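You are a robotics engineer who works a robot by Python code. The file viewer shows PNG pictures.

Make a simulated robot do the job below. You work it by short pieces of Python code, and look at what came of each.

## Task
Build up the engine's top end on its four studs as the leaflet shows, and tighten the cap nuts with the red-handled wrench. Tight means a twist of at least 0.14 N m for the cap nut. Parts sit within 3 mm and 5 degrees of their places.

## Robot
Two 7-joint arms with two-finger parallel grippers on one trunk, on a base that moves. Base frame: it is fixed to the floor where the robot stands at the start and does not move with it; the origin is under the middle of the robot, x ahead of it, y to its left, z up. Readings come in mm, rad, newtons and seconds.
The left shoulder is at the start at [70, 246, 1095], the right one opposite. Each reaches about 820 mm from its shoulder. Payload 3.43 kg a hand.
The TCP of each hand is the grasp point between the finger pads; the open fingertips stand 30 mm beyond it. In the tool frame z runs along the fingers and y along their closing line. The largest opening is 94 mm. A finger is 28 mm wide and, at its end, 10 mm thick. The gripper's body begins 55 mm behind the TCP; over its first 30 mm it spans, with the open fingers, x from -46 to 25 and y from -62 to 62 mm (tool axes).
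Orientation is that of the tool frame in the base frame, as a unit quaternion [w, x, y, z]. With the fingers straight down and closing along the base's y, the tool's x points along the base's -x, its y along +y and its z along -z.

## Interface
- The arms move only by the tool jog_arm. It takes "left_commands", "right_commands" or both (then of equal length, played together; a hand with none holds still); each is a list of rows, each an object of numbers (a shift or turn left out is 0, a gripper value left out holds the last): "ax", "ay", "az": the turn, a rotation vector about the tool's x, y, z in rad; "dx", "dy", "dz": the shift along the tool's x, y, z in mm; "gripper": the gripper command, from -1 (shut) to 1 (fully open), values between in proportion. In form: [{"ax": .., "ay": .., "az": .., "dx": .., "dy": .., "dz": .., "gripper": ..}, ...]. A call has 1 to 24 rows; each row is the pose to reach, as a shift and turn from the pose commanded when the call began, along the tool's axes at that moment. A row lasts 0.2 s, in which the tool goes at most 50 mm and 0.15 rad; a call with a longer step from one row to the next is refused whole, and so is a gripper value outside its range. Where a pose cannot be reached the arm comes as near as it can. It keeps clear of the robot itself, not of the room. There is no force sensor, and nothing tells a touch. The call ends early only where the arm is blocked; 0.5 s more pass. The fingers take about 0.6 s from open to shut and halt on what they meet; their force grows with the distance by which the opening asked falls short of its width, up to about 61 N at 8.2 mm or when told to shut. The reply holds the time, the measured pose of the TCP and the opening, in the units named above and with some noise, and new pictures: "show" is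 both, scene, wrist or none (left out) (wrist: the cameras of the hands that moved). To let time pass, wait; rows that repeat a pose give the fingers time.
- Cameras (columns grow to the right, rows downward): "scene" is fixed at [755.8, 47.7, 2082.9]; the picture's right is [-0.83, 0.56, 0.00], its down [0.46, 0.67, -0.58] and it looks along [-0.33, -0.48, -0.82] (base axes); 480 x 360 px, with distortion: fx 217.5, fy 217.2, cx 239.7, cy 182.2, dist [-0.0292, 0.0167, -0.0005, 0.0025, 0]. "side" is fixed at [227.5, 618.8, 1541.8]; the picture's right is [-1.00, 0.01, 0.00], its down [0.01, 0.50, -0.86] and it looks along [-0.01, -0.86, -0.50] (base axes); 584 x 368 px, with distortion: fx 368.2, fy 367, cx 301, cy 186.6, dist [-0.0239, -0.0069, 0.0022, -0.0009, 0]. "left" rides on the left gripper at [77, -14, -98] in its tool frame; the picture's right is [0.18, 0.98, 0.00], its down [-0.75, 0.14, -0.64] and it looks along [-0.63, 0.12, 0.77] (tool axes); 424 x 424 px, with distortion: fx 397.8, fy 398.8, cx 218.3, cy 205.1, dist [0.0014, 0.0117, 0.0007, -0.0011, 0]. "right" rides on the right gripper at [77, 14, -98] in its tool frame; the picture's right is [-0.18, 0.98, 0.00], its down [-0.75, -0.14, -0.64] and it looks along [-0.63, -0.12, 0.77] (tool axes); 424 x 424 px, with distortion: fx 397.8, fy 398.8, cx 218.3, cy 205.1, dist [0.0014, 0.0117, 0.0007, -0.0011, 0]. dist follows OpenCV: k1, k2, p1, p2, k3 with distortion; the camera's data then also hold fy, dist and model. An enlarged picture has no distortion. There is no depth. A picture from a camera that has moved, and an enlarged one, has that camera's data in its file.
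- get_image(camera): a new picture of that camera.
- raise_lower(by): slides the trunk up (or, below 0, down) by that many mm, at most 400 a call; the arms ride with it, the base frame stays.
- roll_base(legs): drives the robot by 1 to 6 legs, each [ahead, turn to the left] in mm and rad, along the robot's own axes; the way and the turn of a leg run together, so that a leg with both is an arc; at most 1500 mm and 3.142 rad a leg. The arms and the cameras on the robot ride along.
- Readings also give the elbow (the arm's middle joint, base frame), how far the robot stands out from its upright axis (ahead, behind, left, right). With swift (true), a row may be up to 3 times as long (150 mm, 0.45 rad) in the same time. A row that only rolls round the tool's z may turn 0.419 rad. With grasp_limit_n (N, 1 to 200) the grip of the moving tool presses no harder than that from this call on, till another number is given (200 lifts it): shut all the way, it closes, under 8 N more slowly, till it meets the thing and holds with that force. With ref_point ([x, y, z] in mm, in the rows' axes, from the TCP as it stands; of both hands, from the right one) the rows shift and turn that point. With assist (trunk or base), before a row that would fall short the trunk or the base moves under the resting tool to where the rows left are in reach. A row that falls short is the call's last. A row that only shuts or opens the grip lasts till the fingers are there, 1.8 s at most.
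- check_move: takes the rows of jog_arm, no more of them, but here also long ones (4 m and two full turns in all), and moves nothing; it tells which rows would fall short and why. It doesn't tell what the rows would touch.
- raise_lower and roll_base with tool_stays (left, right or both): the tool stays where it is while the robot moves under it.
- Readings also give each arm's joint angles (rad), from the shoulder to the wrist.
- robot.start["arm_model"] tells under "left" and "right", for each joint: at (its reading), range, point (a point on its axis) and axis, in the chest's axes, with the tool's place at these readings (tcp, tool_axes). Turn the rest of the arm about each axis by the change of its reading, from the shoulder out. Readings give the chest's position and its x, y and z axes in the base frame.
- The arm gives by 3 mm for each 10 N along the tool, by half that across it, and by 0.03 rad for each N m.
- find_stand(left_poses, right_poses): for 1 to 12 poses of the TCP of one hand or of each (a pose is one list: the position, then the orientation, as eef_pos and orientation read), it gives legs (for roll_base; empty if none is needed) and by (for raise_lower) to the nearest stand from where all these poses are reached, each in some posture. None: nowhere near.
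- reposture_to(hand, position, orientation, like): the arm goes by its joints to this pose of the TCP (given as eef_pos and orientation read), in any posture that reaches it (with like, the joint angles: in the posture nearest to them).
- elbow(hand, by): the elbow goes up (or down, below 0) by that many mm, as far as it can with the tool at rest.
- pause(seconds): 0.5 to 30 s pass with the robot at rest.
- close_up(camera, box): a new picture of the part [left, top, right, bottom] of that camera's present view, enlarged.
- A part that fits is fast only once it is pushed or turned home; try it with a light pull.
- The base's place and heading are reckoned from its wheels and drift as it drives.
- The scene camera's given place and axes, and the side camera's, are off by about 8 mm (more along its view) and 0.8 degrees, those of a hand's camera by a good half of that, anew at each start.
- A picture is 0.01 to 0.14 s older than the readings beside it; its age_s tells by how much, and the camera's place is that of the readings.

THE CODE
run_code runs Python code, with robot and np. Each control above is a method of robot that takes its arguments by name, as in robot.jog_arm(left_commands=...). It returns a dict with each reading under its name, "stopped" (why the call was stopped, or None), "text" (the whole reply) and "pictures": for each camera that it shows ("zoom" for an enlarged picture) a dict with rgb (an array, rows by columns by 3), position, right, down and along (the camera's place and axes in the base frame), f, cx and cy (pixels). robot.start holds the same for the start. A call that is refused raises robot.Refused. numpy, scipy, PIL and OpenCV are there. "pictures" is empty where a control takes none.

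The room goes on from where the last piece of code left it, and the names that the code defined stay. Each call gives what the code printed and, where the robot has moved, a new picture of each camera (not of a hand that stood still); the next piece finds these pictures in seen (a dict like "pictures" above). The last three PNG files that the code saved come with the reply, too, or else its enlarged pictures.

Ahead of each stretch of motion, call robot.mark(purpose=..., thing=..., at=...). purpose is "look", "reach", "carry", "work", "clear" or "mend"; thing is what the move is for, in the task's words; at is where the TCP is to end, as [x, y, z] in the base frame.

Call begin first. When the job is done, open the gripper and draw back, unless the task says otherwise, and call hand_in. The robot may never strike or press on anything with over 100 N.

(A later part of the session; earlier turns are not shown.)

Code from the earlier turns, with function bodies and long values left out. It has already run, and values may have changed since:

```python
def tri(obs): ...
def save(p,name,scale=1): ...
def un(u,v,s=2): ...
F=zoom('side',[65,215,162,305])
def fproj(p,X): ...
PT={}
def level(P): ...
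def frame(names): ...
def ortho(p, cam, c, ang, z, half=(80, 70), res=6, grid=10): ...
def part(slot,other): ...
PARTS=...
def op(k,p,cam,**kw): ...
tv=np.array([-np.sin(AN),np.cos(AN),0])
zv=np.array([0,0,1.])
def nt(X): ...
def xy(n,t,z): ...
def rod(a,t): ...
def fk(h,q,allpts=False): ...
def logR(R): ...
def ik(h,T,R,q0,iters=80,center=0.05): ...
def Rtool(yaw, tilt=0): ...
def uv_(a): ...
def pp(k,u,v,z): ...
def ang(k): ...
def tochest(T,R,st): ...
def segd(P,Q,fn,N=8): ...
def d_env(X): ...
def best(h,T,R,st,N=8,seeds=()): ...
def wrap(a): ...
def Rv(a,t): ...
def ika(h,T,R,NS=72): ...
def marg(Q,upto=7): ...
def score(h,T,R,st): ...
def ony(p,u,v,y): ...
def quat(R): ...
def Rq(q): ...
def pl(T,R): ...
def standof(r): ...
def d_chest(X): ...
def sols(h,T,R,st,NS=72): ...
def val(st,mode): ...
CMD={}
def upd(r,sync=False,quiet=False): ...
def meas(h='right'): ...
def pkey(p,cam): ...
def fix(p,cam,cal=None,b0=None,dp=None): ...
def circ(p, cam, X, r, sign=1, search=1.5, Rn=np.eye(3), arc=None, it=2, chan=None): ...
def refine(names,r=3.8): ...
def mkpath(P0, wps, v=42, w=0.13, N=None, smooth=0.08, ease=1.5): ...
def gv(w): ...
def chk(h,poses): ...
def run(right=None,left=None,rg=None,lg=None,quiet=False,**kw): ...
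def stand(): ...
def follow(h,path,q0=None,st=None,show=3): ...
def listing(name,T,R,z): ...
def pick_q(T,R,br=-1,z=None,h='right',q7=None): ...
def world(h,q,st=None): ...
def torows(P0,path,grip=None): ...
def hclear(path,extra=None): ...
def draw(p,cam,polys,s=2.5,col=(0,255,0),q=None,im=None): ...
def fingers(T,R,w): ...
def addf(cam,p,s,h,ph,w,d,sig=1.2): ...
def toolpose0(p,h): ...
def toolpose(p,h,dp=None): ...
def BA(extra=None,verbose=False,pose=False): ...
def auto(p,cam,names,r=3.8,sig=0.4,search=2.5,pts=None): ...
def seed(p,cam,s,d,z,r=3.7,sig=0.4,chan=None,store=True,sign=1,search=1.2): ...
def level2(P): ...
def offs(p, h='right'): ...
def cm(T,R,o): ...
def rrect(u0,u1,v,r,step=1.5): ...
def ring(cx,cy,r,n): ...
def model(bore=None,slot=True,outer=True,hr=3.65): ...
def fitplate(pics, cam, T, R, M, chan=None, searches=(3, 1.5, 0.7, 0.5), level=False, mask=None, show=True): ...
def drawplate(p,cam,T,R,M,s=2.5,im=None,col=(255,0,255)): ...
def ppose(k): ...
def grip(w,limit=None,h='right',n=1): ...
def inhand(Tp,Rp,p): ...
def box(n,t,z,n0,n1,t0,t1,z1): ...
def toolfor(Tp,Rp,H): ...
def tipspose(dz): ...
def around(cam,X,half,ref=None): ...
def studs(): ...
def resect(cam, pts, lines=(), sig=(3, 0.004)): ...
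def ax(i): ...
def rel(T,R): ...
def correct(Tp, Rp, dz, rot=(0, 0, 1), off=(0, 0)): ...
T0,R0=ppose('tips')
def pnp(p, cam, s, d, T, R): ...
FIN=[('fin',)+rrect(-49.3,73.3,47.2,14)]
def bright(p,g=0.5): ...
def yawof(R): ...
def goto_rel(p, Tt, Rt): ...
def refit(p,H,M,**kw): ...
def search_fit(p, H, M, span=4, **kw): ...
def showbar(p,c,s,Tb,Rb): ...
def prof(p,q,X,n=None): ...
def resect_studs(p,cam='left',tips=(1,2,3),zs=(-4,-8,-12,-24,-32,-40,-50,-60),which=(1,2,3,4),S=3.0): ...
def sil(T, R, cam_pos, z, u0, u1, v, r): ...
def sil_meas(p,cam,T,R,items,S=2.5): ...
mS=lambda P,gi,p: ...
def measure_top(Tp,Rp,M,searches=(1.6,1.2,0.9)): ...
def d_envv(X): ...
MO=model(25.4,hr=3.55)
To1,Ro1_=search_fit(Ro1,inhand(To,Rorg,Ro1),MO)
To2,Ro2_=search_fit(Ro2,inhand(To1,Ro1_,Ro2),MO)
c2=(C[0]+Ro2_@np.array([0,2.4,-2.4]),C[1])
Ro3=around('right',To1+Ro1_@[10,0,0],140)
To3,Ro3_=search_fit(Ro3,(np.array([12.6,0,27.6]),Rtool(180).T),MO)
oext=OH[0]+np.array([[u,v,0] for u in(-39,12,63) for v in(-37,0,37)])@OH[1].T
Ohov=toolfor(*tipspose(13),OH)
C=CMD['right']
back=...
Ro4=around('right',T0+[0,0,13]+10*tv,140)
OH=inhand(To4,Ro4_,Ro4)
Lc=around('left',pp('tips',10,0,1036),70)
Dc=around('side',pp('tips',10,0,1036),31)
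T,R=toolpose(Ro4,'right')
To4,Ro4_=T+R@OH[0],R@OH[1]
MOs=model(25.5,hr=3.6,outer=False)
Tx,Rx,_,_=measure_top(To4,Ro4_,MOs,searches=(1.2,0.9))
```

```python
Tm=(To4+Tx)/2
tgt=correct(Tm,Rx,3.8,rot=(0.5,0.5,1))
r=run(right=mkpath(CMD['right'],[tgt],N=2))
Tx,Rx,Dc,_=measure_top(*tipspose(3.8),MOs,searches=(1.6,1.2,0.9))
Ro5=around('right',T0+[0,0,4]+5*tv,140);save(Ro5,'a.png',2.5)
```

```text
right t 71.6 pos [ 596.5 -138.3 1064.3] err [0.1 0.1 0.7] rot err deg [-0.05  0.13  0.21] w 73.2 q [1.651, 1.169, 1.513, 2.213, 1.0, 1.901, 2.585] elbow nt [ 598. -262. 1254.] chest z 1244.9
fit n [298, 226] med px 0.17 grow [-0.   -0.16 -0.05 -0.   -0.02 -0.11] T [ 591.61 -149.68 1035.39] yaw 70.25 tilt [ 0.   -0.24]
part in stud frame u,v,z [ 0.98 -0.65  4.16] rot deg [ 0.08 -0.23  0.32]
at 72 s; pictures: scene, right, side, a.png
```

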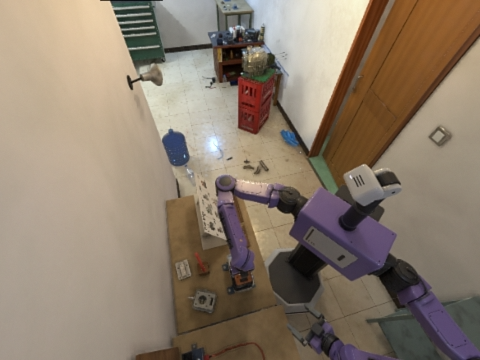

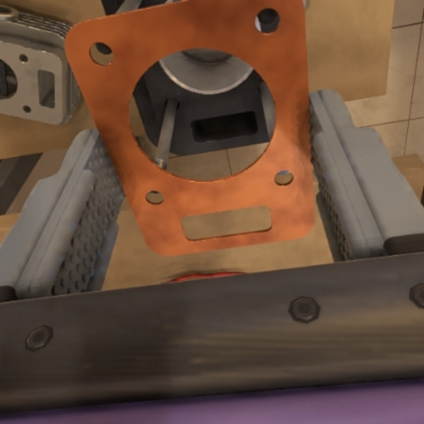

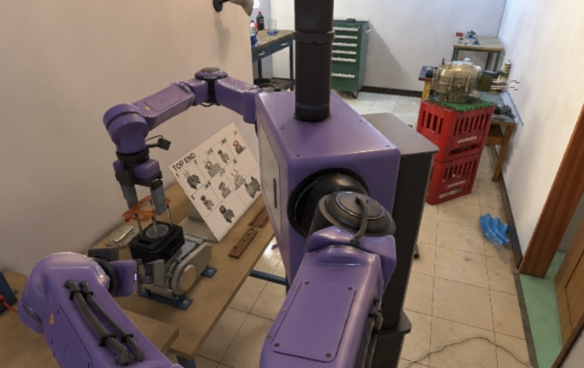

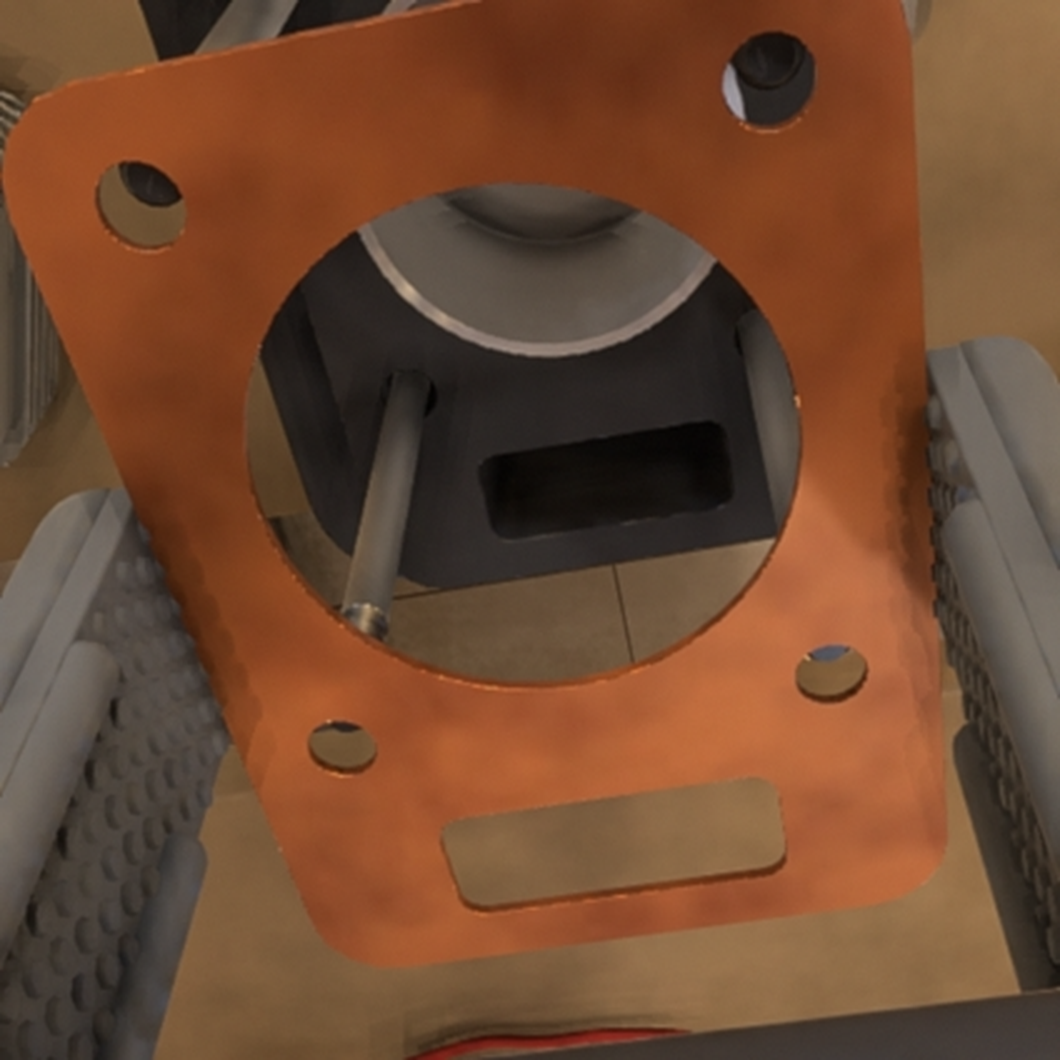

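```python
C=CMD['right'];d=R0@np.array([-0.85,0.55,0]);Rn=rod(zv,np.radians(-0.2))@C[1]
r=run(right=[(C[0]+d-[0,0,z],Rn) for z in (0.5,2,5,10,16)])
Tx,Rx,Dc,_=measure_top(*tipspose(-12),MOs,searches=(1.6,1.2,0.9))
Ro5=around('right',T0+[0,0,-12]+5*tv,140);save(Ro5,'a.png',2.5)
To5,Ro5_=search_fit(Ro5,OH,MO,span=1.2);H2=inhand(To5,Ro5_,Ro5);print(H2[0]-OH[0],np.degrees(logR(H2[1]@OH[1].T)))
```

```text
right t 73.2 pos [ 595.2 -138.9 1047.4] err [-0.4  0.1 -0.2] rot err deg [-0.05  0.13 -0.16] w 73.2 q [1.62, 1.175, 1.496, 2.217, 0.983, 1.861, 2.613] elbow nt [ 597. -264. 1249.] chest z 1244.9
fit n [299, 233] med px 0.23 grow [-0.51 -0.3  -0.39 -0.26 -0.64 -0.64] T [ 590.82 -150.59 1019.62] yaw 69.81 tilt [ 0. -0.]
part in stud frame u,v,z [ -0.15  -0.23 -11.61] rot deg [ 0.   -0.   -0.12]
fit n [514] med px 0.24 grow [ 0.2   0.07 -0.16 -0.01  0.17  0.01 -0.13] T [ 590.66 -150.28 1019.05] yaw 69.51 tilt [0.12 0.02]
[ 0.012  0.089 -0.12 ] [-0.021  0.15   0.159]
at 73 s; pictures: scene, right, side, a.png
```

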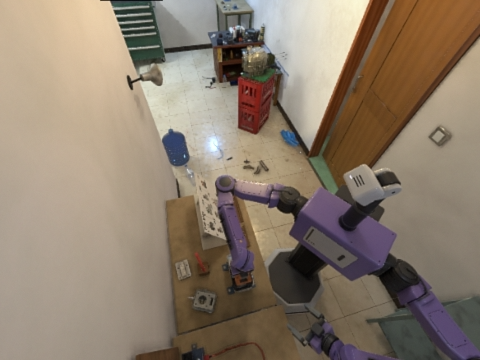

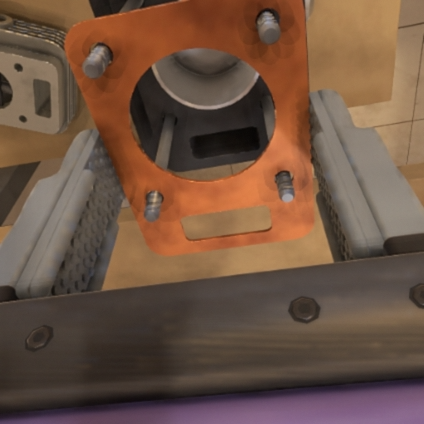

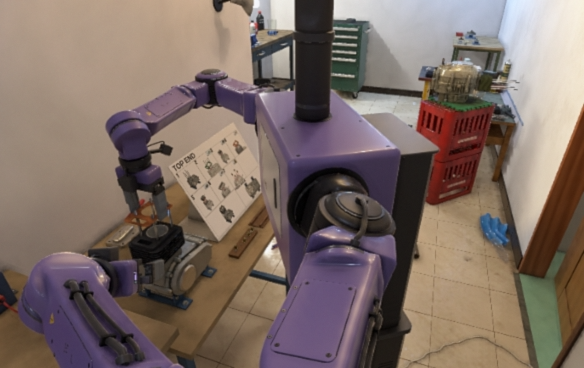

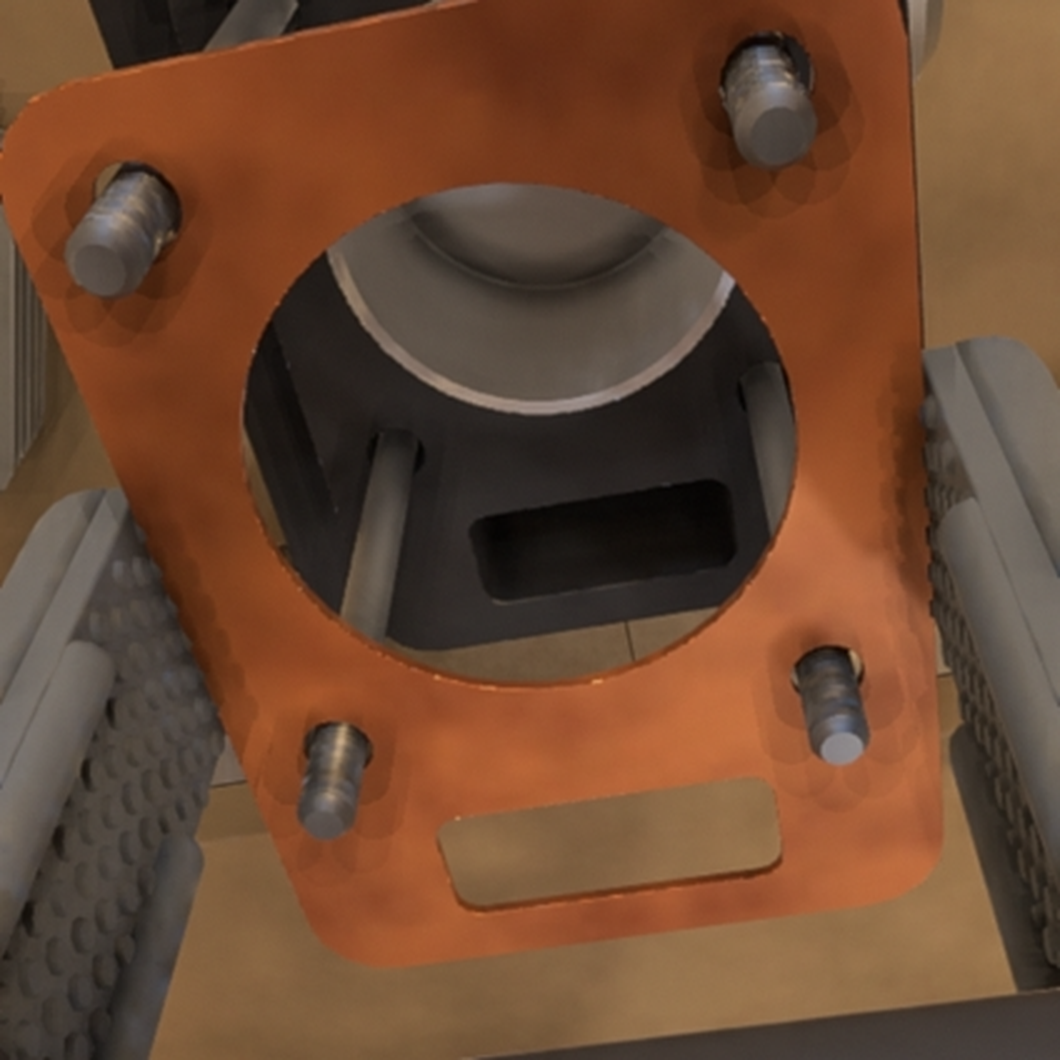

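```python
C=CMD['right']
r=run(right=mkpath(C,[(C[0]-[0,0,58],C[1])],v=13))
Tx,Rx,Dc,_=measure_top(*tipspose(-69.6),MOs,searches=(1.6,1.2,0.9))
Ro6=around('right',T0+[0,0,-70]+5*tv,140)
To5,Ro5_=search_fit(Ro6,OH,MO,span=1.2);H2=inhand(To5,Ro5_,Ro6);print(H2[0]-OH[0],np.degrees(logR(H2[1]@OH[1].T)))
if np.linalg.norm(H2[0]-OH[0])<2 and Tx[2]<964:
    robot.mark(purpose='clear',thing='orange head gasket',at=(CMD['right'][0]+[0,0,100]).tolist())
    r=grip(94)
    Tx,Rx,Dc,_=measure_top(*tipspose(-75.9),MOs,searches=(1.6,1.2,0.9))
save(Dc,'a.png',2)
```

```text
right t 74.9 pos [ 595.7 -140.   990.2] err [ 0.1 -1.   0.6] rot err deg [ 0.02  0.04 -0.16] w 73.2 q [1.508, 1.157, 1.428, 2.194, 0.916, 1.707, 2.688] elbow nt [ 600. -262. 1229.] chest z 1244.9
fit n [282, 199] med px 0.17 grow [-0.01  0.04 -0.02  0.12 -0.01 -0.18] T [ 589.97 -150.67  960.66] yaw 69.66 tilt [ 0. -0.]
part in stud frame u,v,z [ -0.51   0.54 -70.57] rot deg [ 0.   -0.   -0.27]
fit n [481] med px 0.21 grow [ 0.13  0.09 -0.   -0.05  0.14 -0.08 -0.11] T [ 590.85 -151.44  959.66] yaw 69.64 tilt [-0.27 -0.29]
[-0.03   0.03   0.146] [ 0.024 -0.239  0.068]
right t 75.4 pos [ 594.7 -140.5  988.4] err [-0.9 -1.5 -1.2] rot err deg [ 0.02  0.04 -0.16] w 93.9 q [1.51, 1.157, 1.428, 2.194, 0.918, 1.709, 2.688] elbow nt [ 600. -262. 1229.] chest z 1245.0
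fit n [275, 202] med px 0.14 grow [-0.03  0.02  1.69 -0.09  0.   -0.12] T [ 590.22 -150.94  955.44] yaw 69.73 tilt [ 0. -0.]
part in stud frame u,v,z [ -0.69   0.22 -75.79] rot deg [ 0.   0.  -0.2]
at 75 s; pictures: scene, right, side, a.png
```

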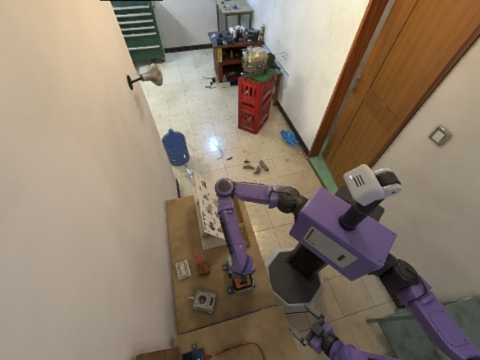

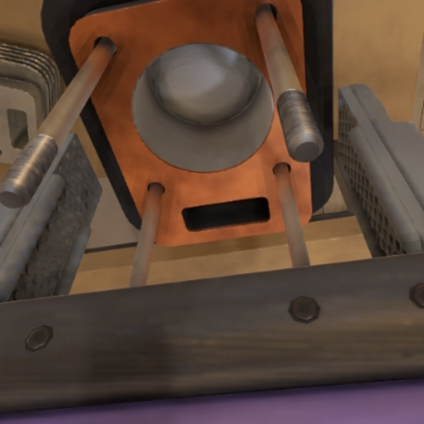

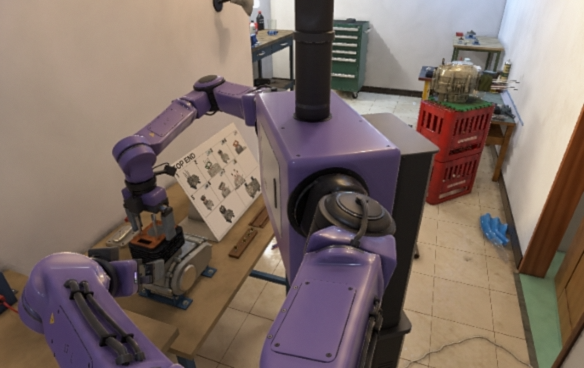

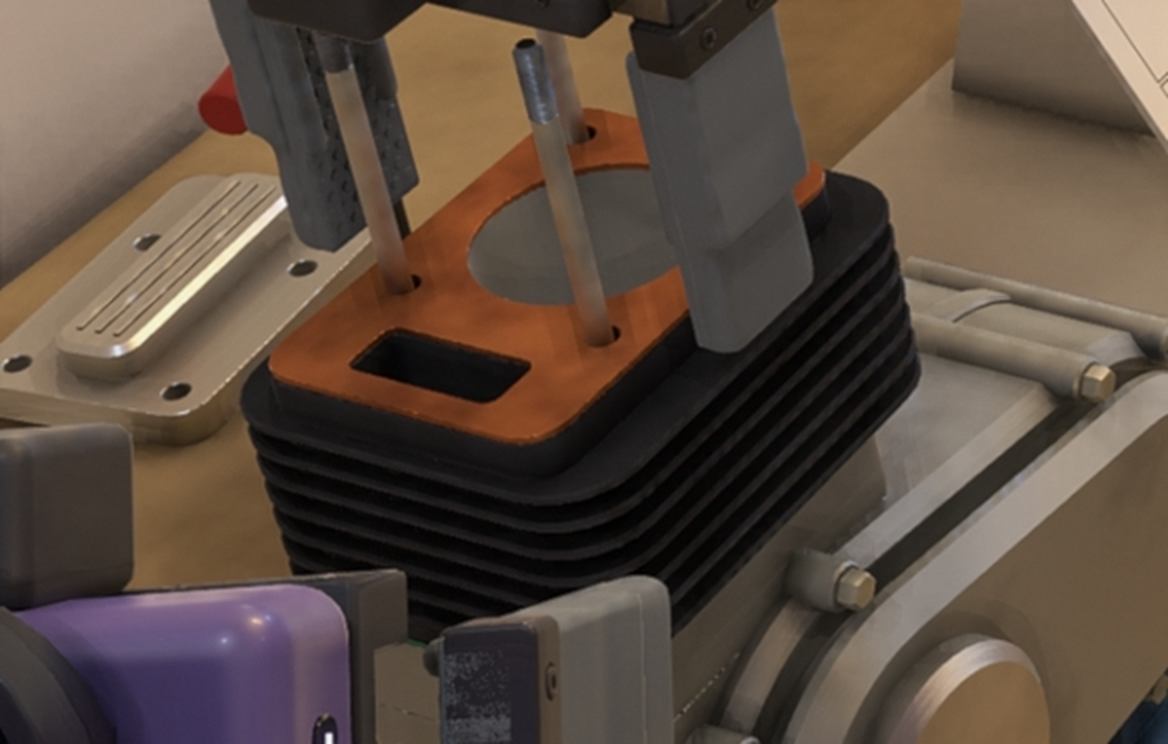

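```python
C=CMD['right'];hz=PARTS['head'][0][2];Rh=Rtool(ang('head')+180)
Hpre=(pp('head',10,0,hz+25+65),Rh);Hat=(pp('head',10,0,hz+25),Rh)
pth=mkpath(C,[(C[0]+[0,0,108],C[1]),(xy(740,95,1085),Rtool(-80)),(xy(815,105,980),Rtool(-52)),Hpre],v=42);print(len(pth),hclear(pth));q=follow('right',pth+[Hat],show=4)
t=chk('right',pth+[Hat,Hpre,(xy(760,95,1120),Rtool(-70)),(pp('tips',10,0,1140),Rtool(-110)),(pp('tips',10,0,1035),Rtool(-110))]);print(t)
robot.mark(purpose='reach',thing='cylinder head',at=Hat[0].tolist())
if t.startswith('every'): r=run(right=pth)
Rh1=around('right',pp('head',10,0,hz),130)
MH=model(22.1,hr=3.85,outer=False)
Th,Rhd=ppose('head');Th1,Rh1_=search_fit(Rh1,inhand(Th,Rhd,Rh1),MH);print(Th1-Th)
save(drawplate(Rh1,'right',Th1,Rh1_,MH+model(None)[5:],col=(0,255,255)),'a.png')
im=drawplate(F,'side',Th,Rhd,model(22.1),2)
im=drawplate(F,'side',Th-[0,0,12],Rhd,[('b',)+rrect(-39.3,63.3,37.2,9)],2,im=im,col=(0,255,0));im=drawplate(F,'side',Th-[0,0,12],Rhd,FIN,2,im=im,col=(0,255,255));save(im,'b.png')
```

```text
15 [20. 26. 27. 32. 32. 29. 32. 50. 72. 84. 80. 59. 50. 51. 51.]
0 [1.53 1.16 1.45 2.2  0.93 1.75 2.67] m 0.31 c 122 dq 0.04 elbow [ 599. -260. 1235.]
4 [1.76 1.12 1.47 2.04 1.05 1.95 2.25] m 0.48 c 185 dq 0.18 elbow [ 602. -251. 1271.]
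8 [1.72 0.95 1.37 1.6  1.09 1.8  1.55] m 0.92 c 173 dq 0.15 elbow [ 620. -205. 1267.]
12 [1.47 0.78 1.35 1.23 1.16 1.52 1.09] m 1.18 c 127 dq 0.08 elbow [ 628. -154. 1217.]
15 [1.25 0.61 1.36 0.94 1.23 1.29 1.01] m 0.91 c 58 dq 0.18 elbow [ 618. -114. 1159.]
every row is in reach
right t 78.9 pos [ 805.2 -179.3  883.6] err [ 0.  -2.1  2.6] rot err deg [ 0.09  0.21 -0.13] w 93.9 q [1.384, 0.728, 1.353, 1.141, 1.178, 1.426, 1.031] elbow nt [ 625. -141. 1194.] chest z 1244.4
fit n [287] med px 0.1 grow [ 0.19  0.15 -0.    0.14  0.09  0.13] T [ 813.23 -184.59  791.66] yaw 135.5 tilt [ 0.12 -0.13]
[ 0.908 -0.408  0.669]
at 79 s; pictures: scene, right, side, a.png, b.png
```

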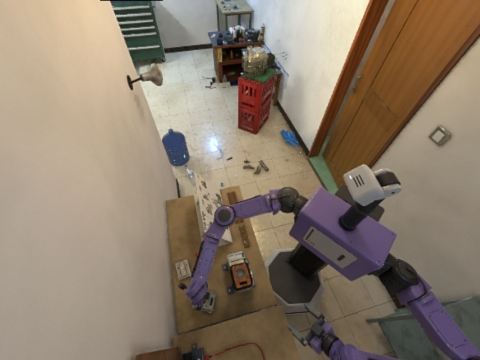

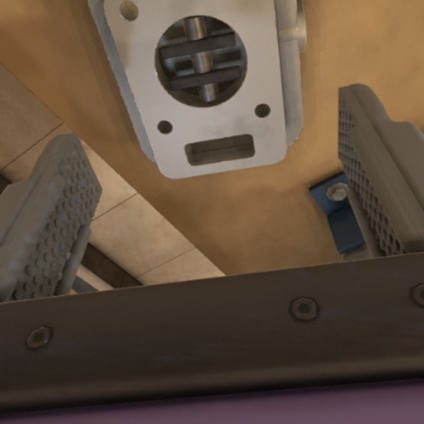

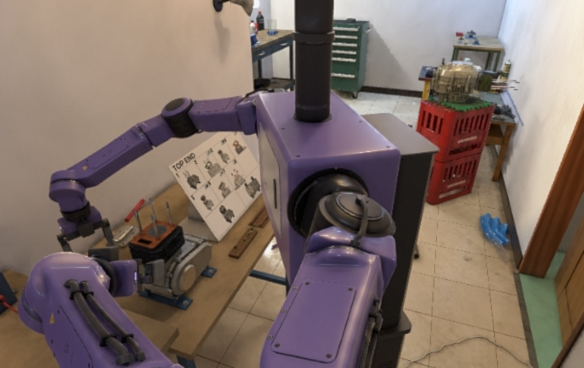

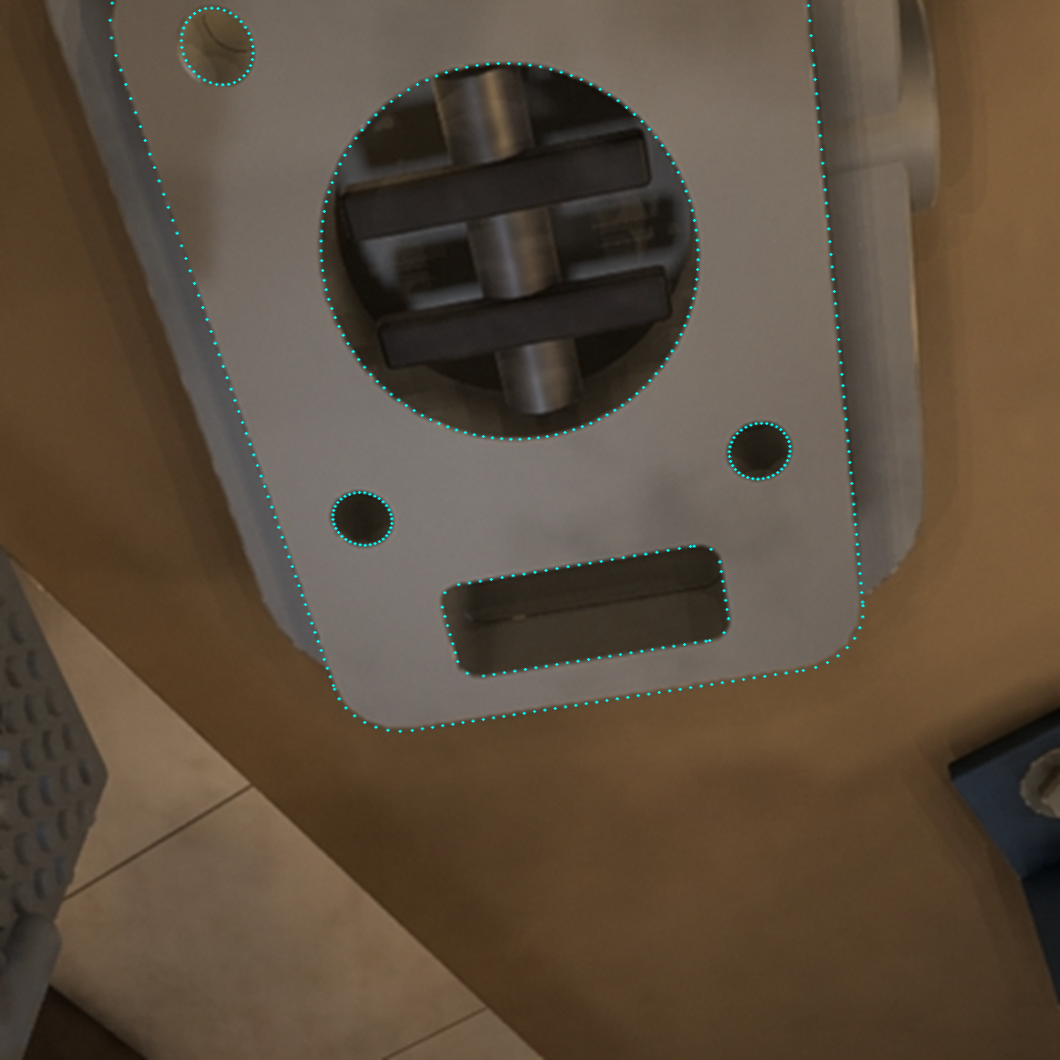

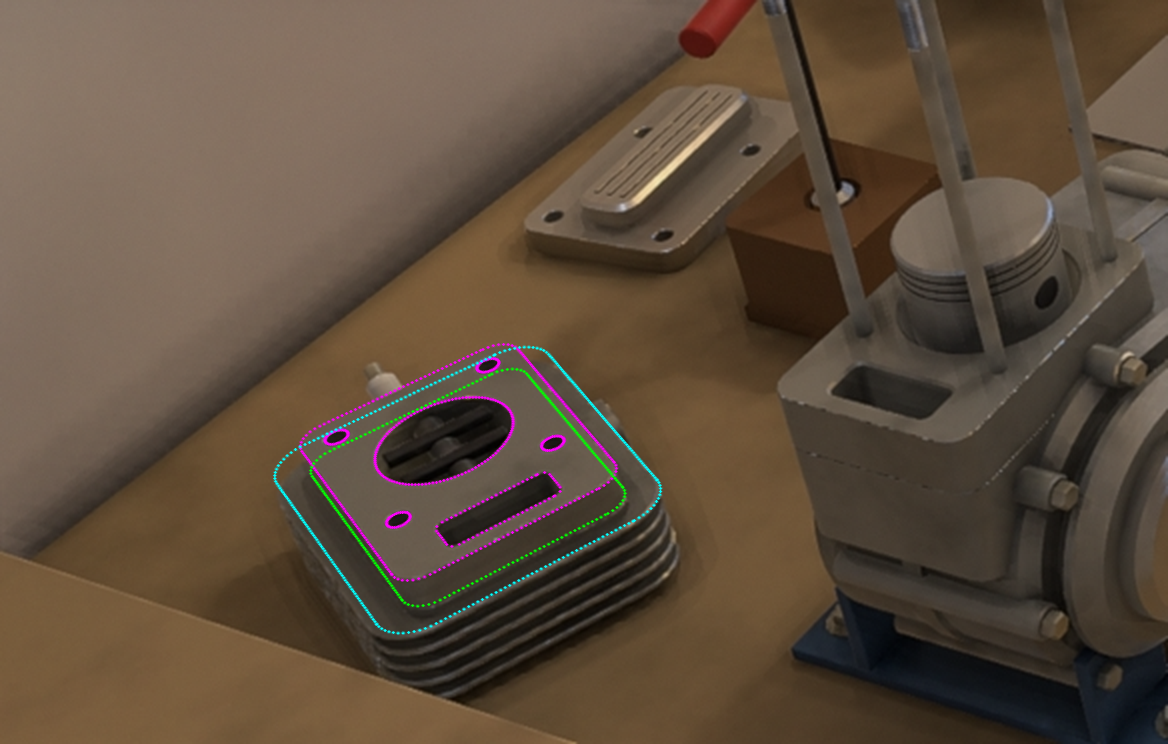

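```python
Hat=goto_rel(Rh1,Th1+Rh1_@[10,0,24],Rtool(yawof(Rh1_)+180))
r=run(right=mkpath(CMD['right'],[Hat],v=18,ease=2))
Rh2=around('right',Th1+Rh1_@[10,0,0],140);T,R=toolpose(Rh2,'right')
Th2,Rh2_=search_fit(Rh2,inhand(Th1,Rh1_,Rh2),MH)
print('TCP in part',Rh2_.T@(T-Th2),np.degrees(logR(Rh2_.T@R@Rtool(180).T)))
save(drawplate(Rh2,'right',Th2,Rh2_,MH,col=(0,255,255)),'a.png')
```

```text
right t 80.7 pos [ 806.3 -175.1  810.3] err [-1.1 -0.4 -3.1] rot err deg [-0.22  0.02  0.08] w 93.9 q [1.239, 0.602, 1.365, 0.93, 1.215, 1.286, 1.007] elbow nt [ 619. -112. 1154.] chest z 1244.3
fit n [321] med px 0.2 grow [ 0.12  0.18  0.14  0.06 -0.09  0.13] T [ 813.51 -183.91  793.54] yaw 135.53 tilt [-0.04 -0.11]
TCP in part [11.888 -0.981 18.575] [0.028 0.342 0.279]
at 81 s; pictures: scene, right, side, a.png
```

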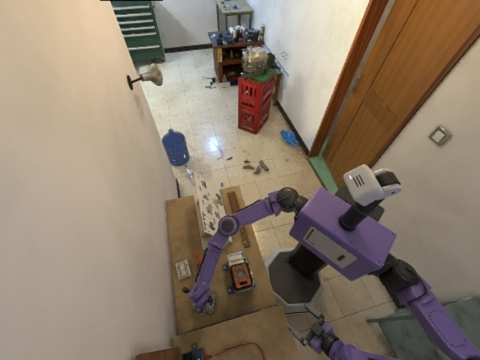

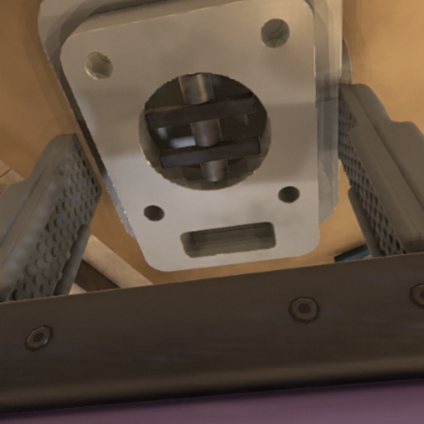

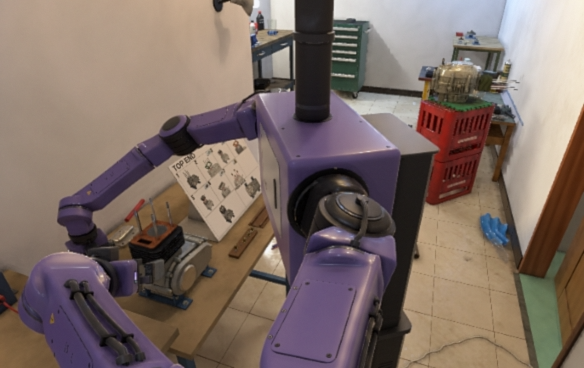

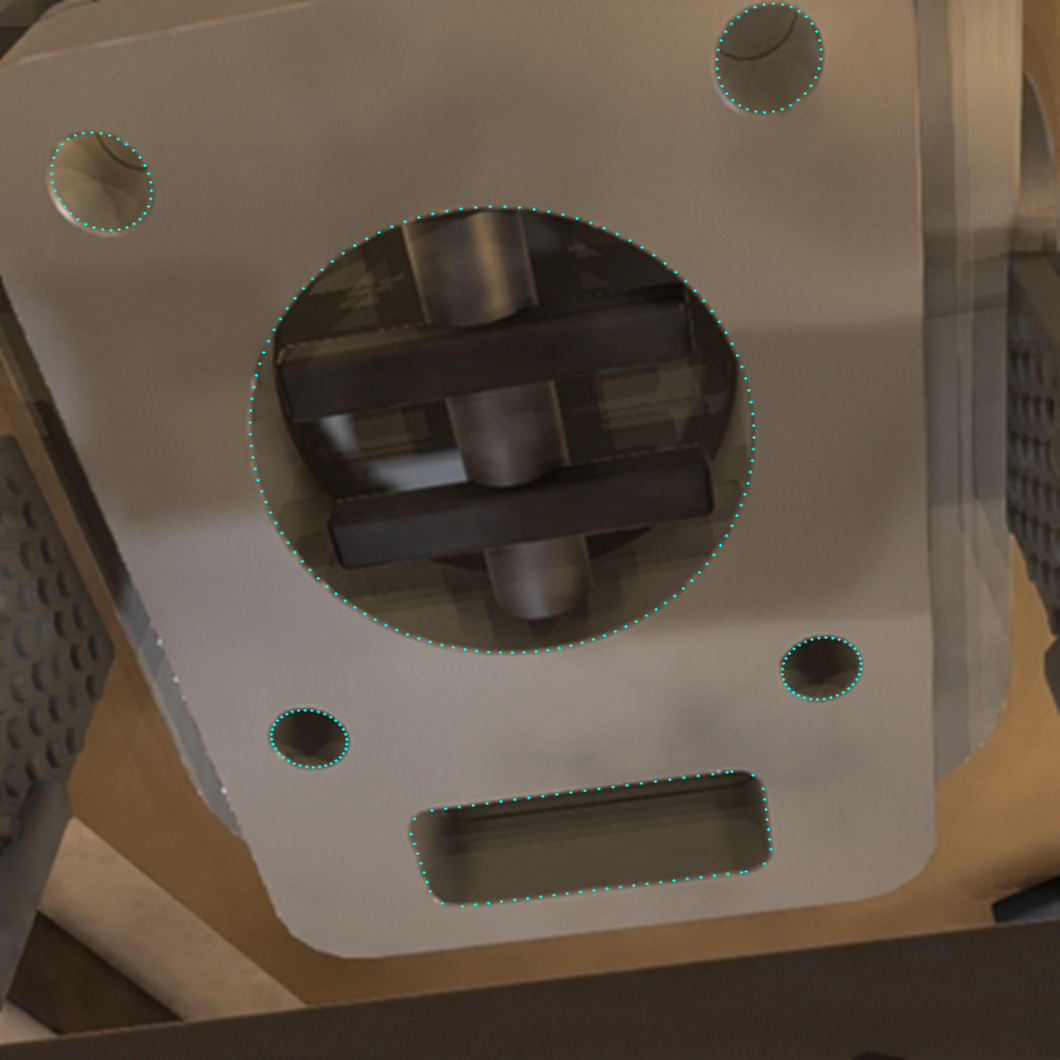

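```python
C=CMD['right'];c2=(C[0]+Rh2_@np.array([-1.2,0.8,3.5]),C[1])
r=run(right=[c2,c2,c2],rg=[None,None,-1],grasp_limit_n=200)
Rh3=around('right',Th1+Rh1_@[10,0,0],140);T,R=toolpose(Rh3,'right')
Th3,Rh3_=search_fit(Rh3,(np.array([10.6,0,22.3]),Rtool(180).T),MH)
print('TCP in part',Rh3_.T@(T-Th3),np.degrees(logR(Rh3_.T@R@Rtool(180).T)))
HH=inhand(Th3,Rh3_,Rh3);hext=HH[0]+np.array([[u,v,z] for u in(-50,12,74) for v in(-54,0,54) for z in(-15,-56)]+[[-90,0,-10],[-90,0,-35]])@HH[1].T
Hhov=toolfor(*tipspose(56.3+14),HH);C=CMD['right']
pth=mkpath(C,[(C[0]+[0,0,120],Rtool(-50)),(xy(790,100,1120),Rtool(-72)),(xy(700,80,1165),Rtool(-95)),(Hhov[0]+[0,0,30],Rtool(-108)),Hhov],v=36,ease=2.2);print(len(pth),hclear(pth,hext),chk('right',pth))
save(drawplate(Rh3,'right',Th3,Rh3_,MH,col=(0,255,255)),'a.png')
```

```text
right t 82.2 pos [ 806.1 -176.5  816.3] err [-1.6 -0.4 -0.6] rot err deg [-0.26 -0.09  0.19] w 73.9 q [1.25, 0.613, 1.361, 0.948, 1.211, 1.293, 1.007] elbow nt [ 620. -115. 1157.] chest z 1244.3
fit n [328] med px 0.19 grow [ 0.15  0.16  0.13  0.09 -0.06  0.11] T [ 812.47 -182.49  792.38] yaw 135.68 tilt [ 0.19 -0.15]
TCP in part [10.522 -0.198 23.382] [-0.008  0.453  0.256]
18 [10. 33. 39. 37. 33. 29. 41. 63. 76. 68. 57. 53. 50. 51. 47. 36. 21. 15.] every row is in reach
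at 82 s; pictures: scene, right, side, a.png
```

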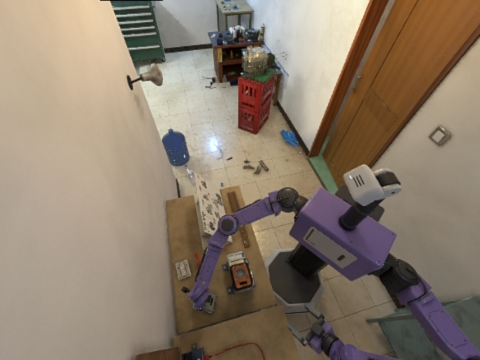

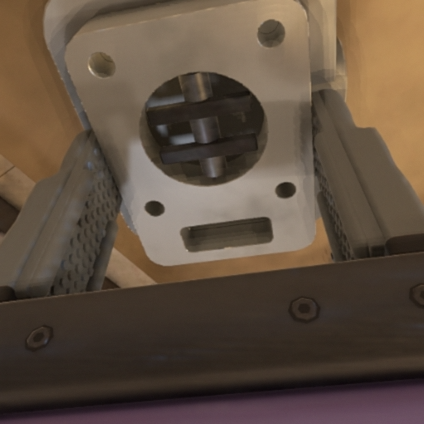

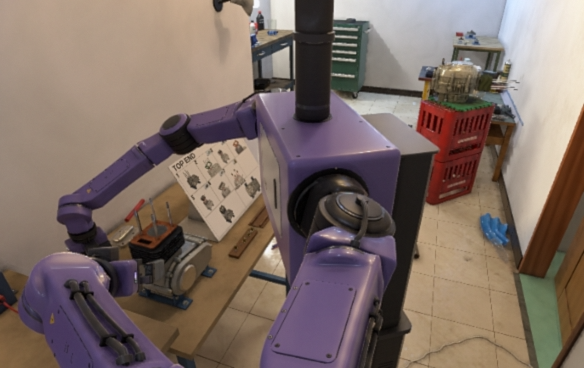

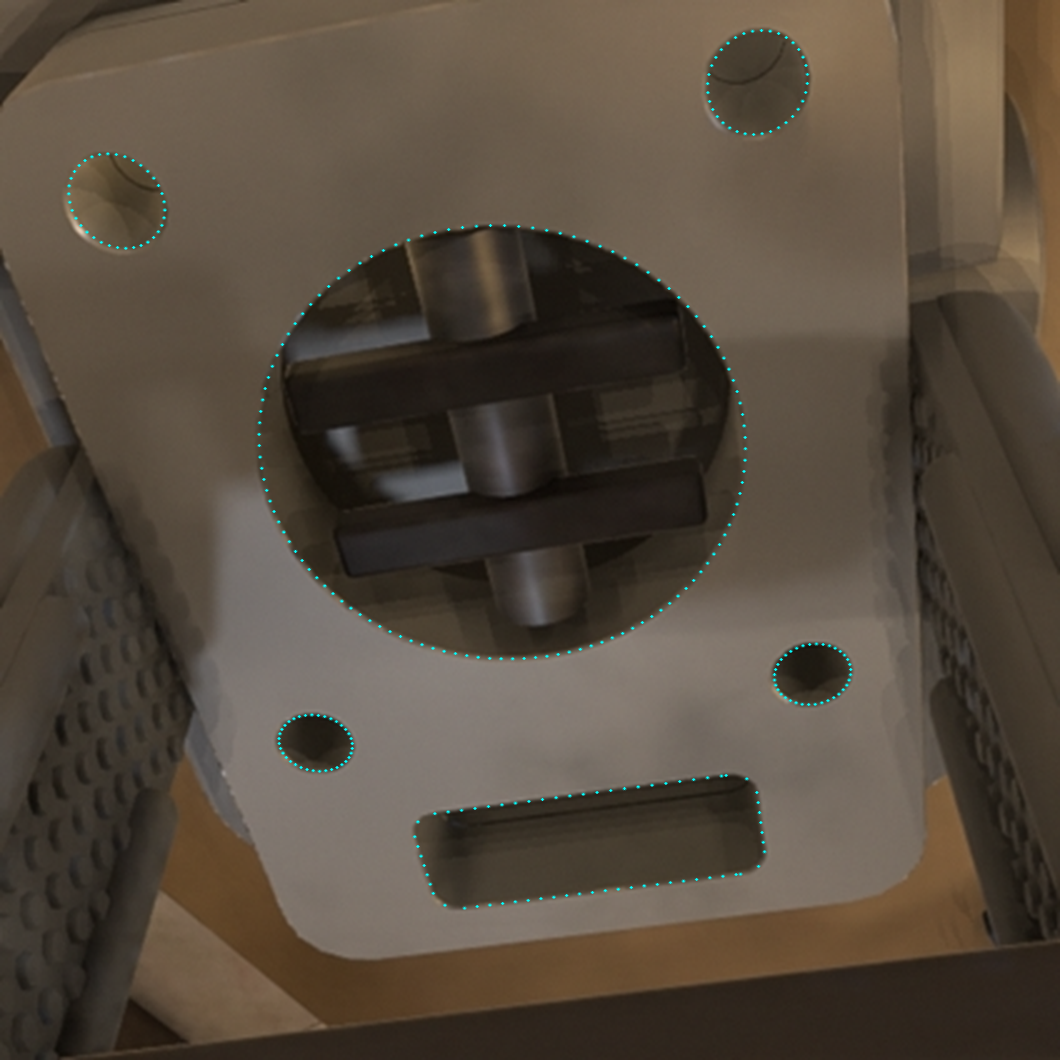

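```python
robot.mark(purpose='carry',thing='cylinder head',at=toolfor(*tipspose(-19.5),HH)[0].tolist())
r=run(right=pth)
Rh4=around('right',T0+[0,0,70]+10*tv,140)
Th4,Rh4_=search_fit(Rh4,HH,MH,span=2);H2=inhand(Th4,Rh4_,Rh4);print(H2[0]-HH[0],np.degrees(logR(H2[1]@HH[1].T)));rel(Th4,Rh4_);HH=H2
MHs=model(22.1,hr=3.9,outer=False)
Tx,Rx,Dc,Sc=measure_top(Th4,Rh4_,MHs,searches=(2.2,1.6,1.2,0.9))
Lc=around('left',pp('tips',10,0,1060),85);resect_studs(Lc,zs=(-6,-10,-14,-24,-32,-40,-50),tips=(2,3))
def showhead(p,c,s,Tb,Rb,Hh=56.3):
    p=bright(p,0.75);im=draw(p,c,studs(),s);im=drawplate(p,c,Tb,Rb,model(22.1),s=s,im=im)
    return drawplate(p,c,Tb-Rb[:,2]*Hh,Rb,model(None,slot=False),s=s,im=im,col=(0,255,255))
save(showhead(Lc,'left',2.5,Tx,Rx),'a.png');save(showhead(Dc,'side',2,Tx,Rx),'b.png');save(showhead(Sc,'scene',2,Tx,Rx),'c.png')
```

```text
right t 86.9 pos [ 595.4 -140.9 1124.5] err [ 0.9 -0.3 -0.4] rot err deg [0.07 0.16 0.02] w 73.9 q [1.784, 1.159, 1.562, 2.197, 1.054, 2.065, 2.501] elbow nt [ 596. -261. 1276.] chest z 1246.4
fit n [327] med px 0.2 grow [ 0.15  0.04  0.08  0.04 -0.07 -0.03] T [ 590.83 -149.72 1101.08] yaw 70.04 tilt [ 0.3  -0.22]
[-0.121 -0.085  0.115] [-0.228  0.084 -0.141]
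part in stud frame u,v,z [ 0.67  0.06 69.85] rot deg [ 0.36 -0.1   0.11]
fit n [312, 251] med px 0.21 grow [-0.12 -0.14 -0.2  -0.15 -0.15 -0.02] T [ 590.51 -149.69 1100.8 ] yaw 69.9 tilt [ 0.53 -0.12]
part in stud frame u,v,z [ 0.59  0.38 69.57] rot deg [ 0.54  0.07 -0.03]
resect left [-0.31  1.45 -1.24] [ 0.07  0.   -0.05] res 0.41
resect left [-0.35  1.38 -1.26] [ 0.06 -0.01 -0.05] res 0.49
at 87 s; pictures: scene, right, side, a.png, b.png, c.png
```

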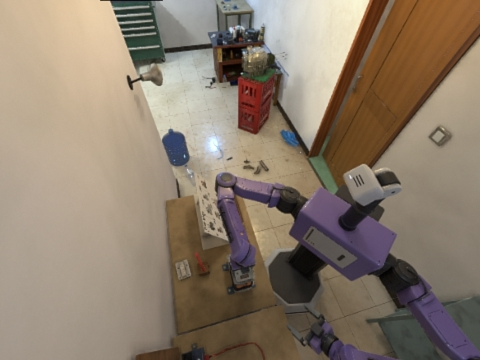

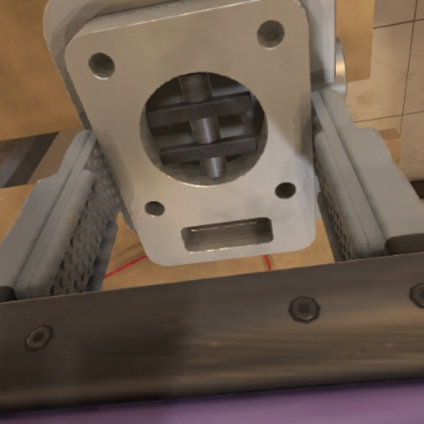

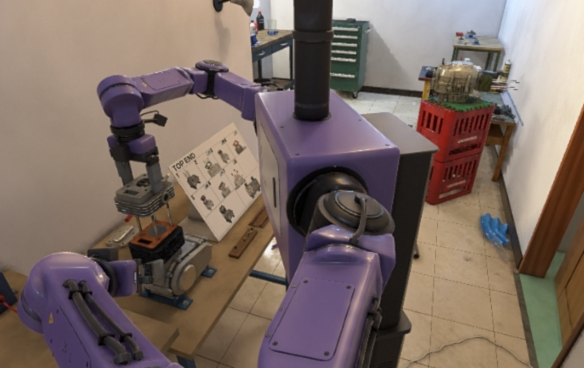

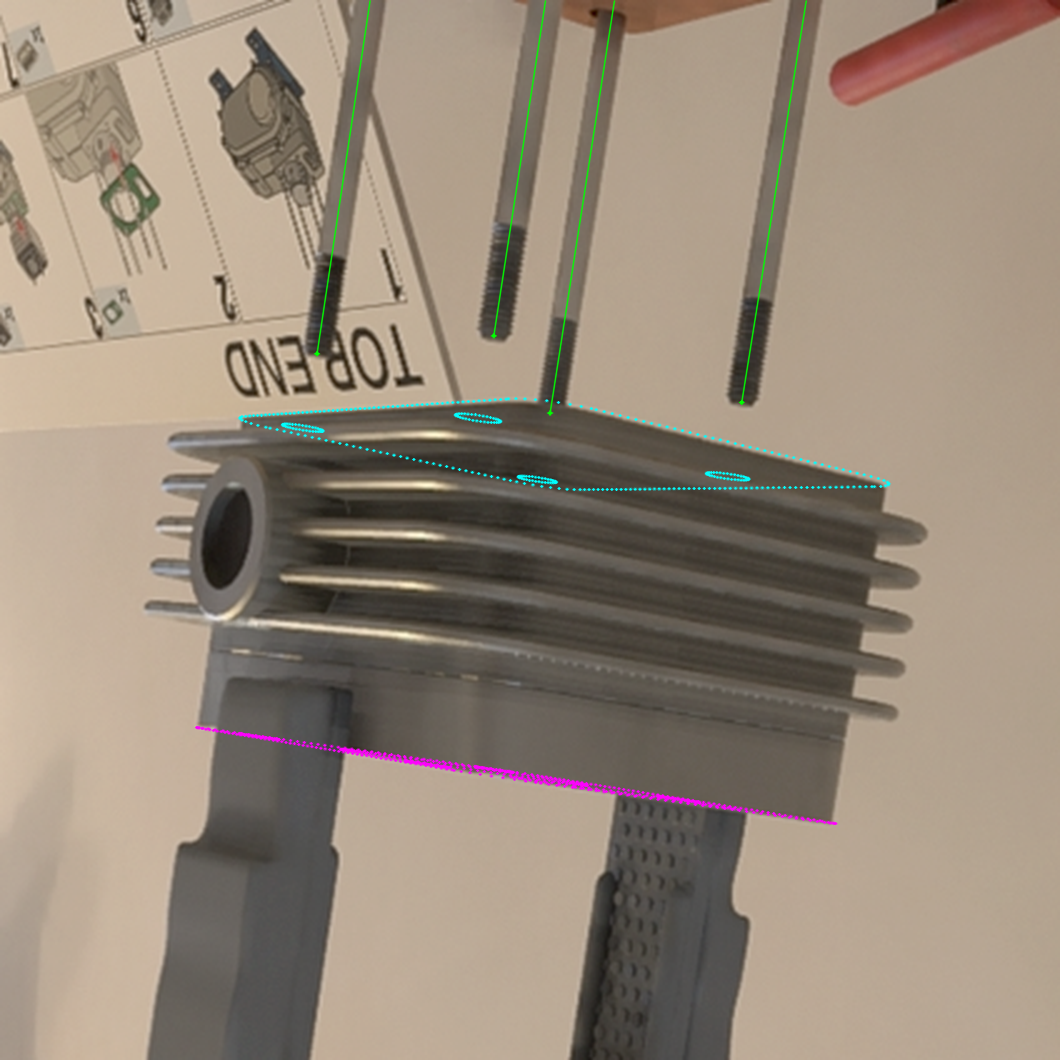

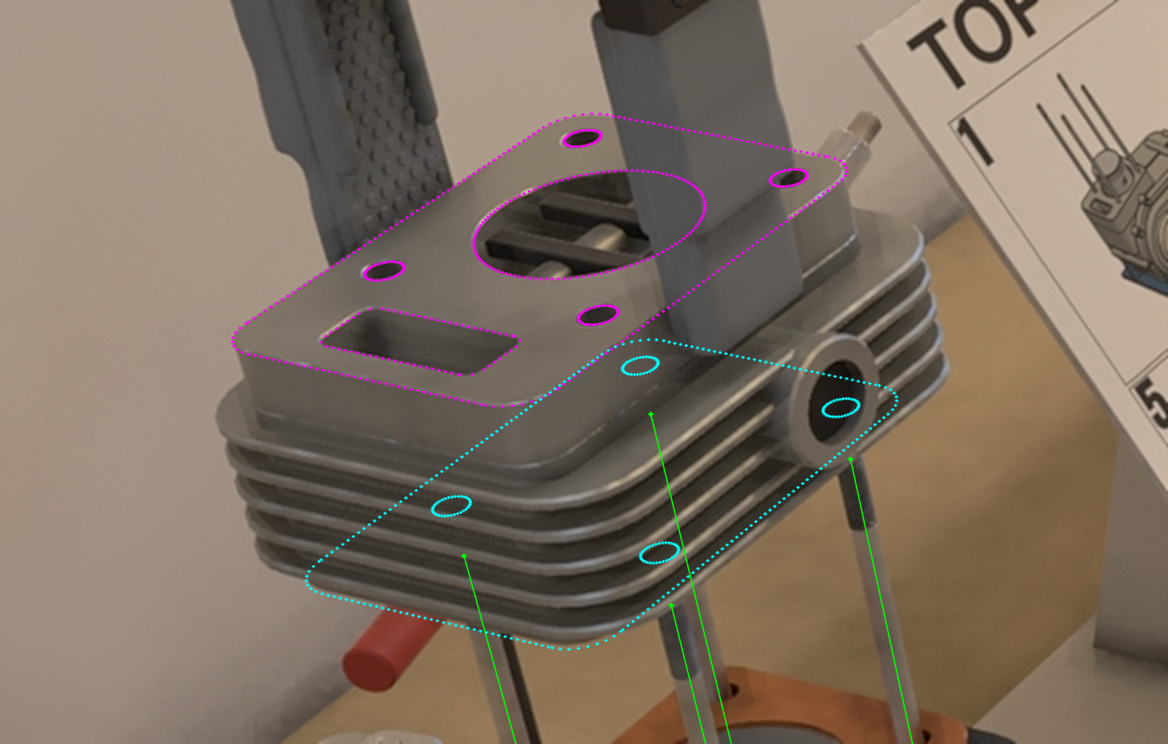

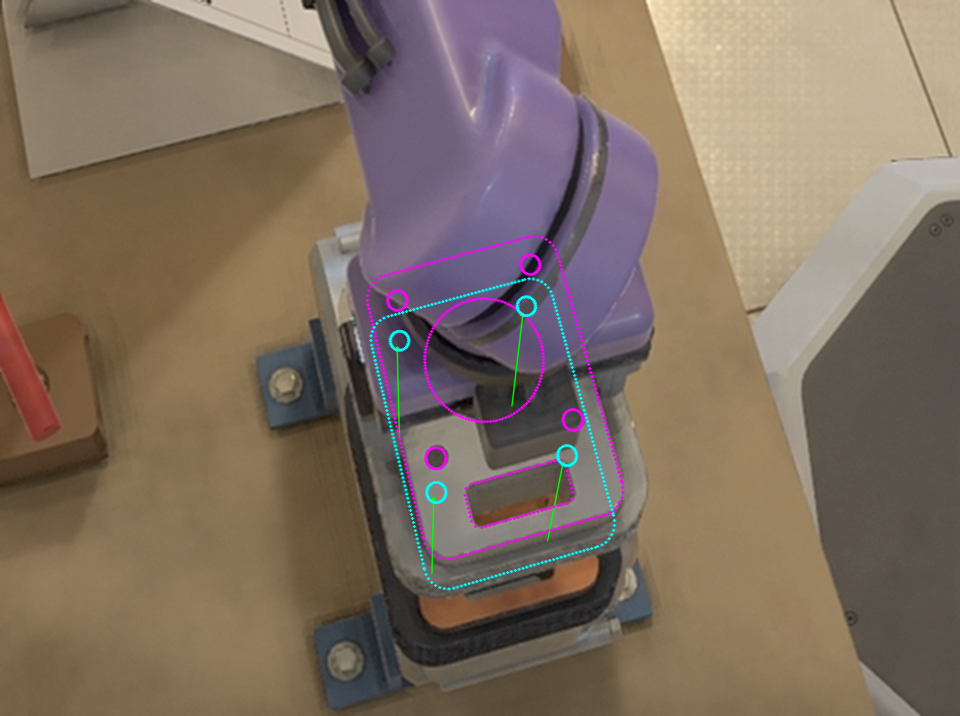

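```python
hit=[(z,-39.3,63.3,37.2,9) for z in (-3,-6,-9,-54)]
print([(it[0],side,round(o,2)) for it,side,o,gm in sil_meas(Lc,'left',Tx,Rx,hit,S=1.5)])
tgt=correct(Tx,Rx,59.2,rot=(0.55,0.55,1))
r=run(right=mkpath(CMD['right'],[tgt],N=3))
Tx,Rx,Dc,Sc=measure_top(*tipspose(59.2),MHs,searches=(2.0,1.5,1.2,0.9))
Lc=around('left',pp('tips',10,0,1050),85);resect_studs(Lc,zs=(-12,-16,-24,-32,-40,-50),tips=())
print([(it[0],side,round(o,2)) for it,side,o,gm in sil_meas(Lc,'left',Tx,Rx,hit,S=1.5)])
```

```text
[(-3, 0, np.float64(0.15)), (-3, 1, np.float64(-0.65)), (-6, 0, np.float64(0.2)), (-6, 1, np.float64(-0.65)), (-9, 0, np.float64(0.3)), (-9, 1, np.float64(-0.6)), (-54, 0, np.float64(0.15)), (-54, 1, np.float64(-0.4))]
right t 88.1 pos [ 593.3 -141.3 1114.6] err [-1.2 -0.1  0.1] rot err deg [ 0.08  0.13 -0.  ] w 73.9 q [1.766, 1.169, 1.55, 2.215, 1.038, 2.04, 2.519] elbow nt [ 597. -266. 1273.] chest z 1246.4
fit n [306, 237] med px 0.19 grow [-0.1  -0.12 -0.16 -0.13 -0.15 -0.  ] T [ 589.09 -151.03 1090.81] yaw 70.03 tilt [0.   0.12]
part in stud frame u,v,z [-1.16  1.25 59.58] rot deg [-0.04  0.11  0.1 ]
resect left [-0.46  1.76  0.  ] [ 0.01  0.01 -0.04] res [-0.1 -0.1 -0.1 -0.1 -0.1  0.6 -0.1  0.1 -0.1 -0.4 -0.2 -0.2  0.1 -0.1  0.1  0.5  0.   0.   0.4  0.2 -0.  -0.  -0.1]
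resect left [-0.3   1.68  0.  ] [ 0.01 -0.01 -0.06] res 0.33
[(-3, 0, np.float64(0.15)), (-3, 1, np.float64(-0.6)), (-6, 0, np.float64(0.1)), (-6, 1, np.float64(-0.5)), (-9, 0, np.float64(0.15)), (-9, 1, np.float64(-0.55)), (-54, 0, np.float64(0.35)), (-54, 1, np.float64(-0.6))]
at 88 s; pictures: scene, right, side, 295_zoom.png, 297_zoom.png, 299_zoom.png
```

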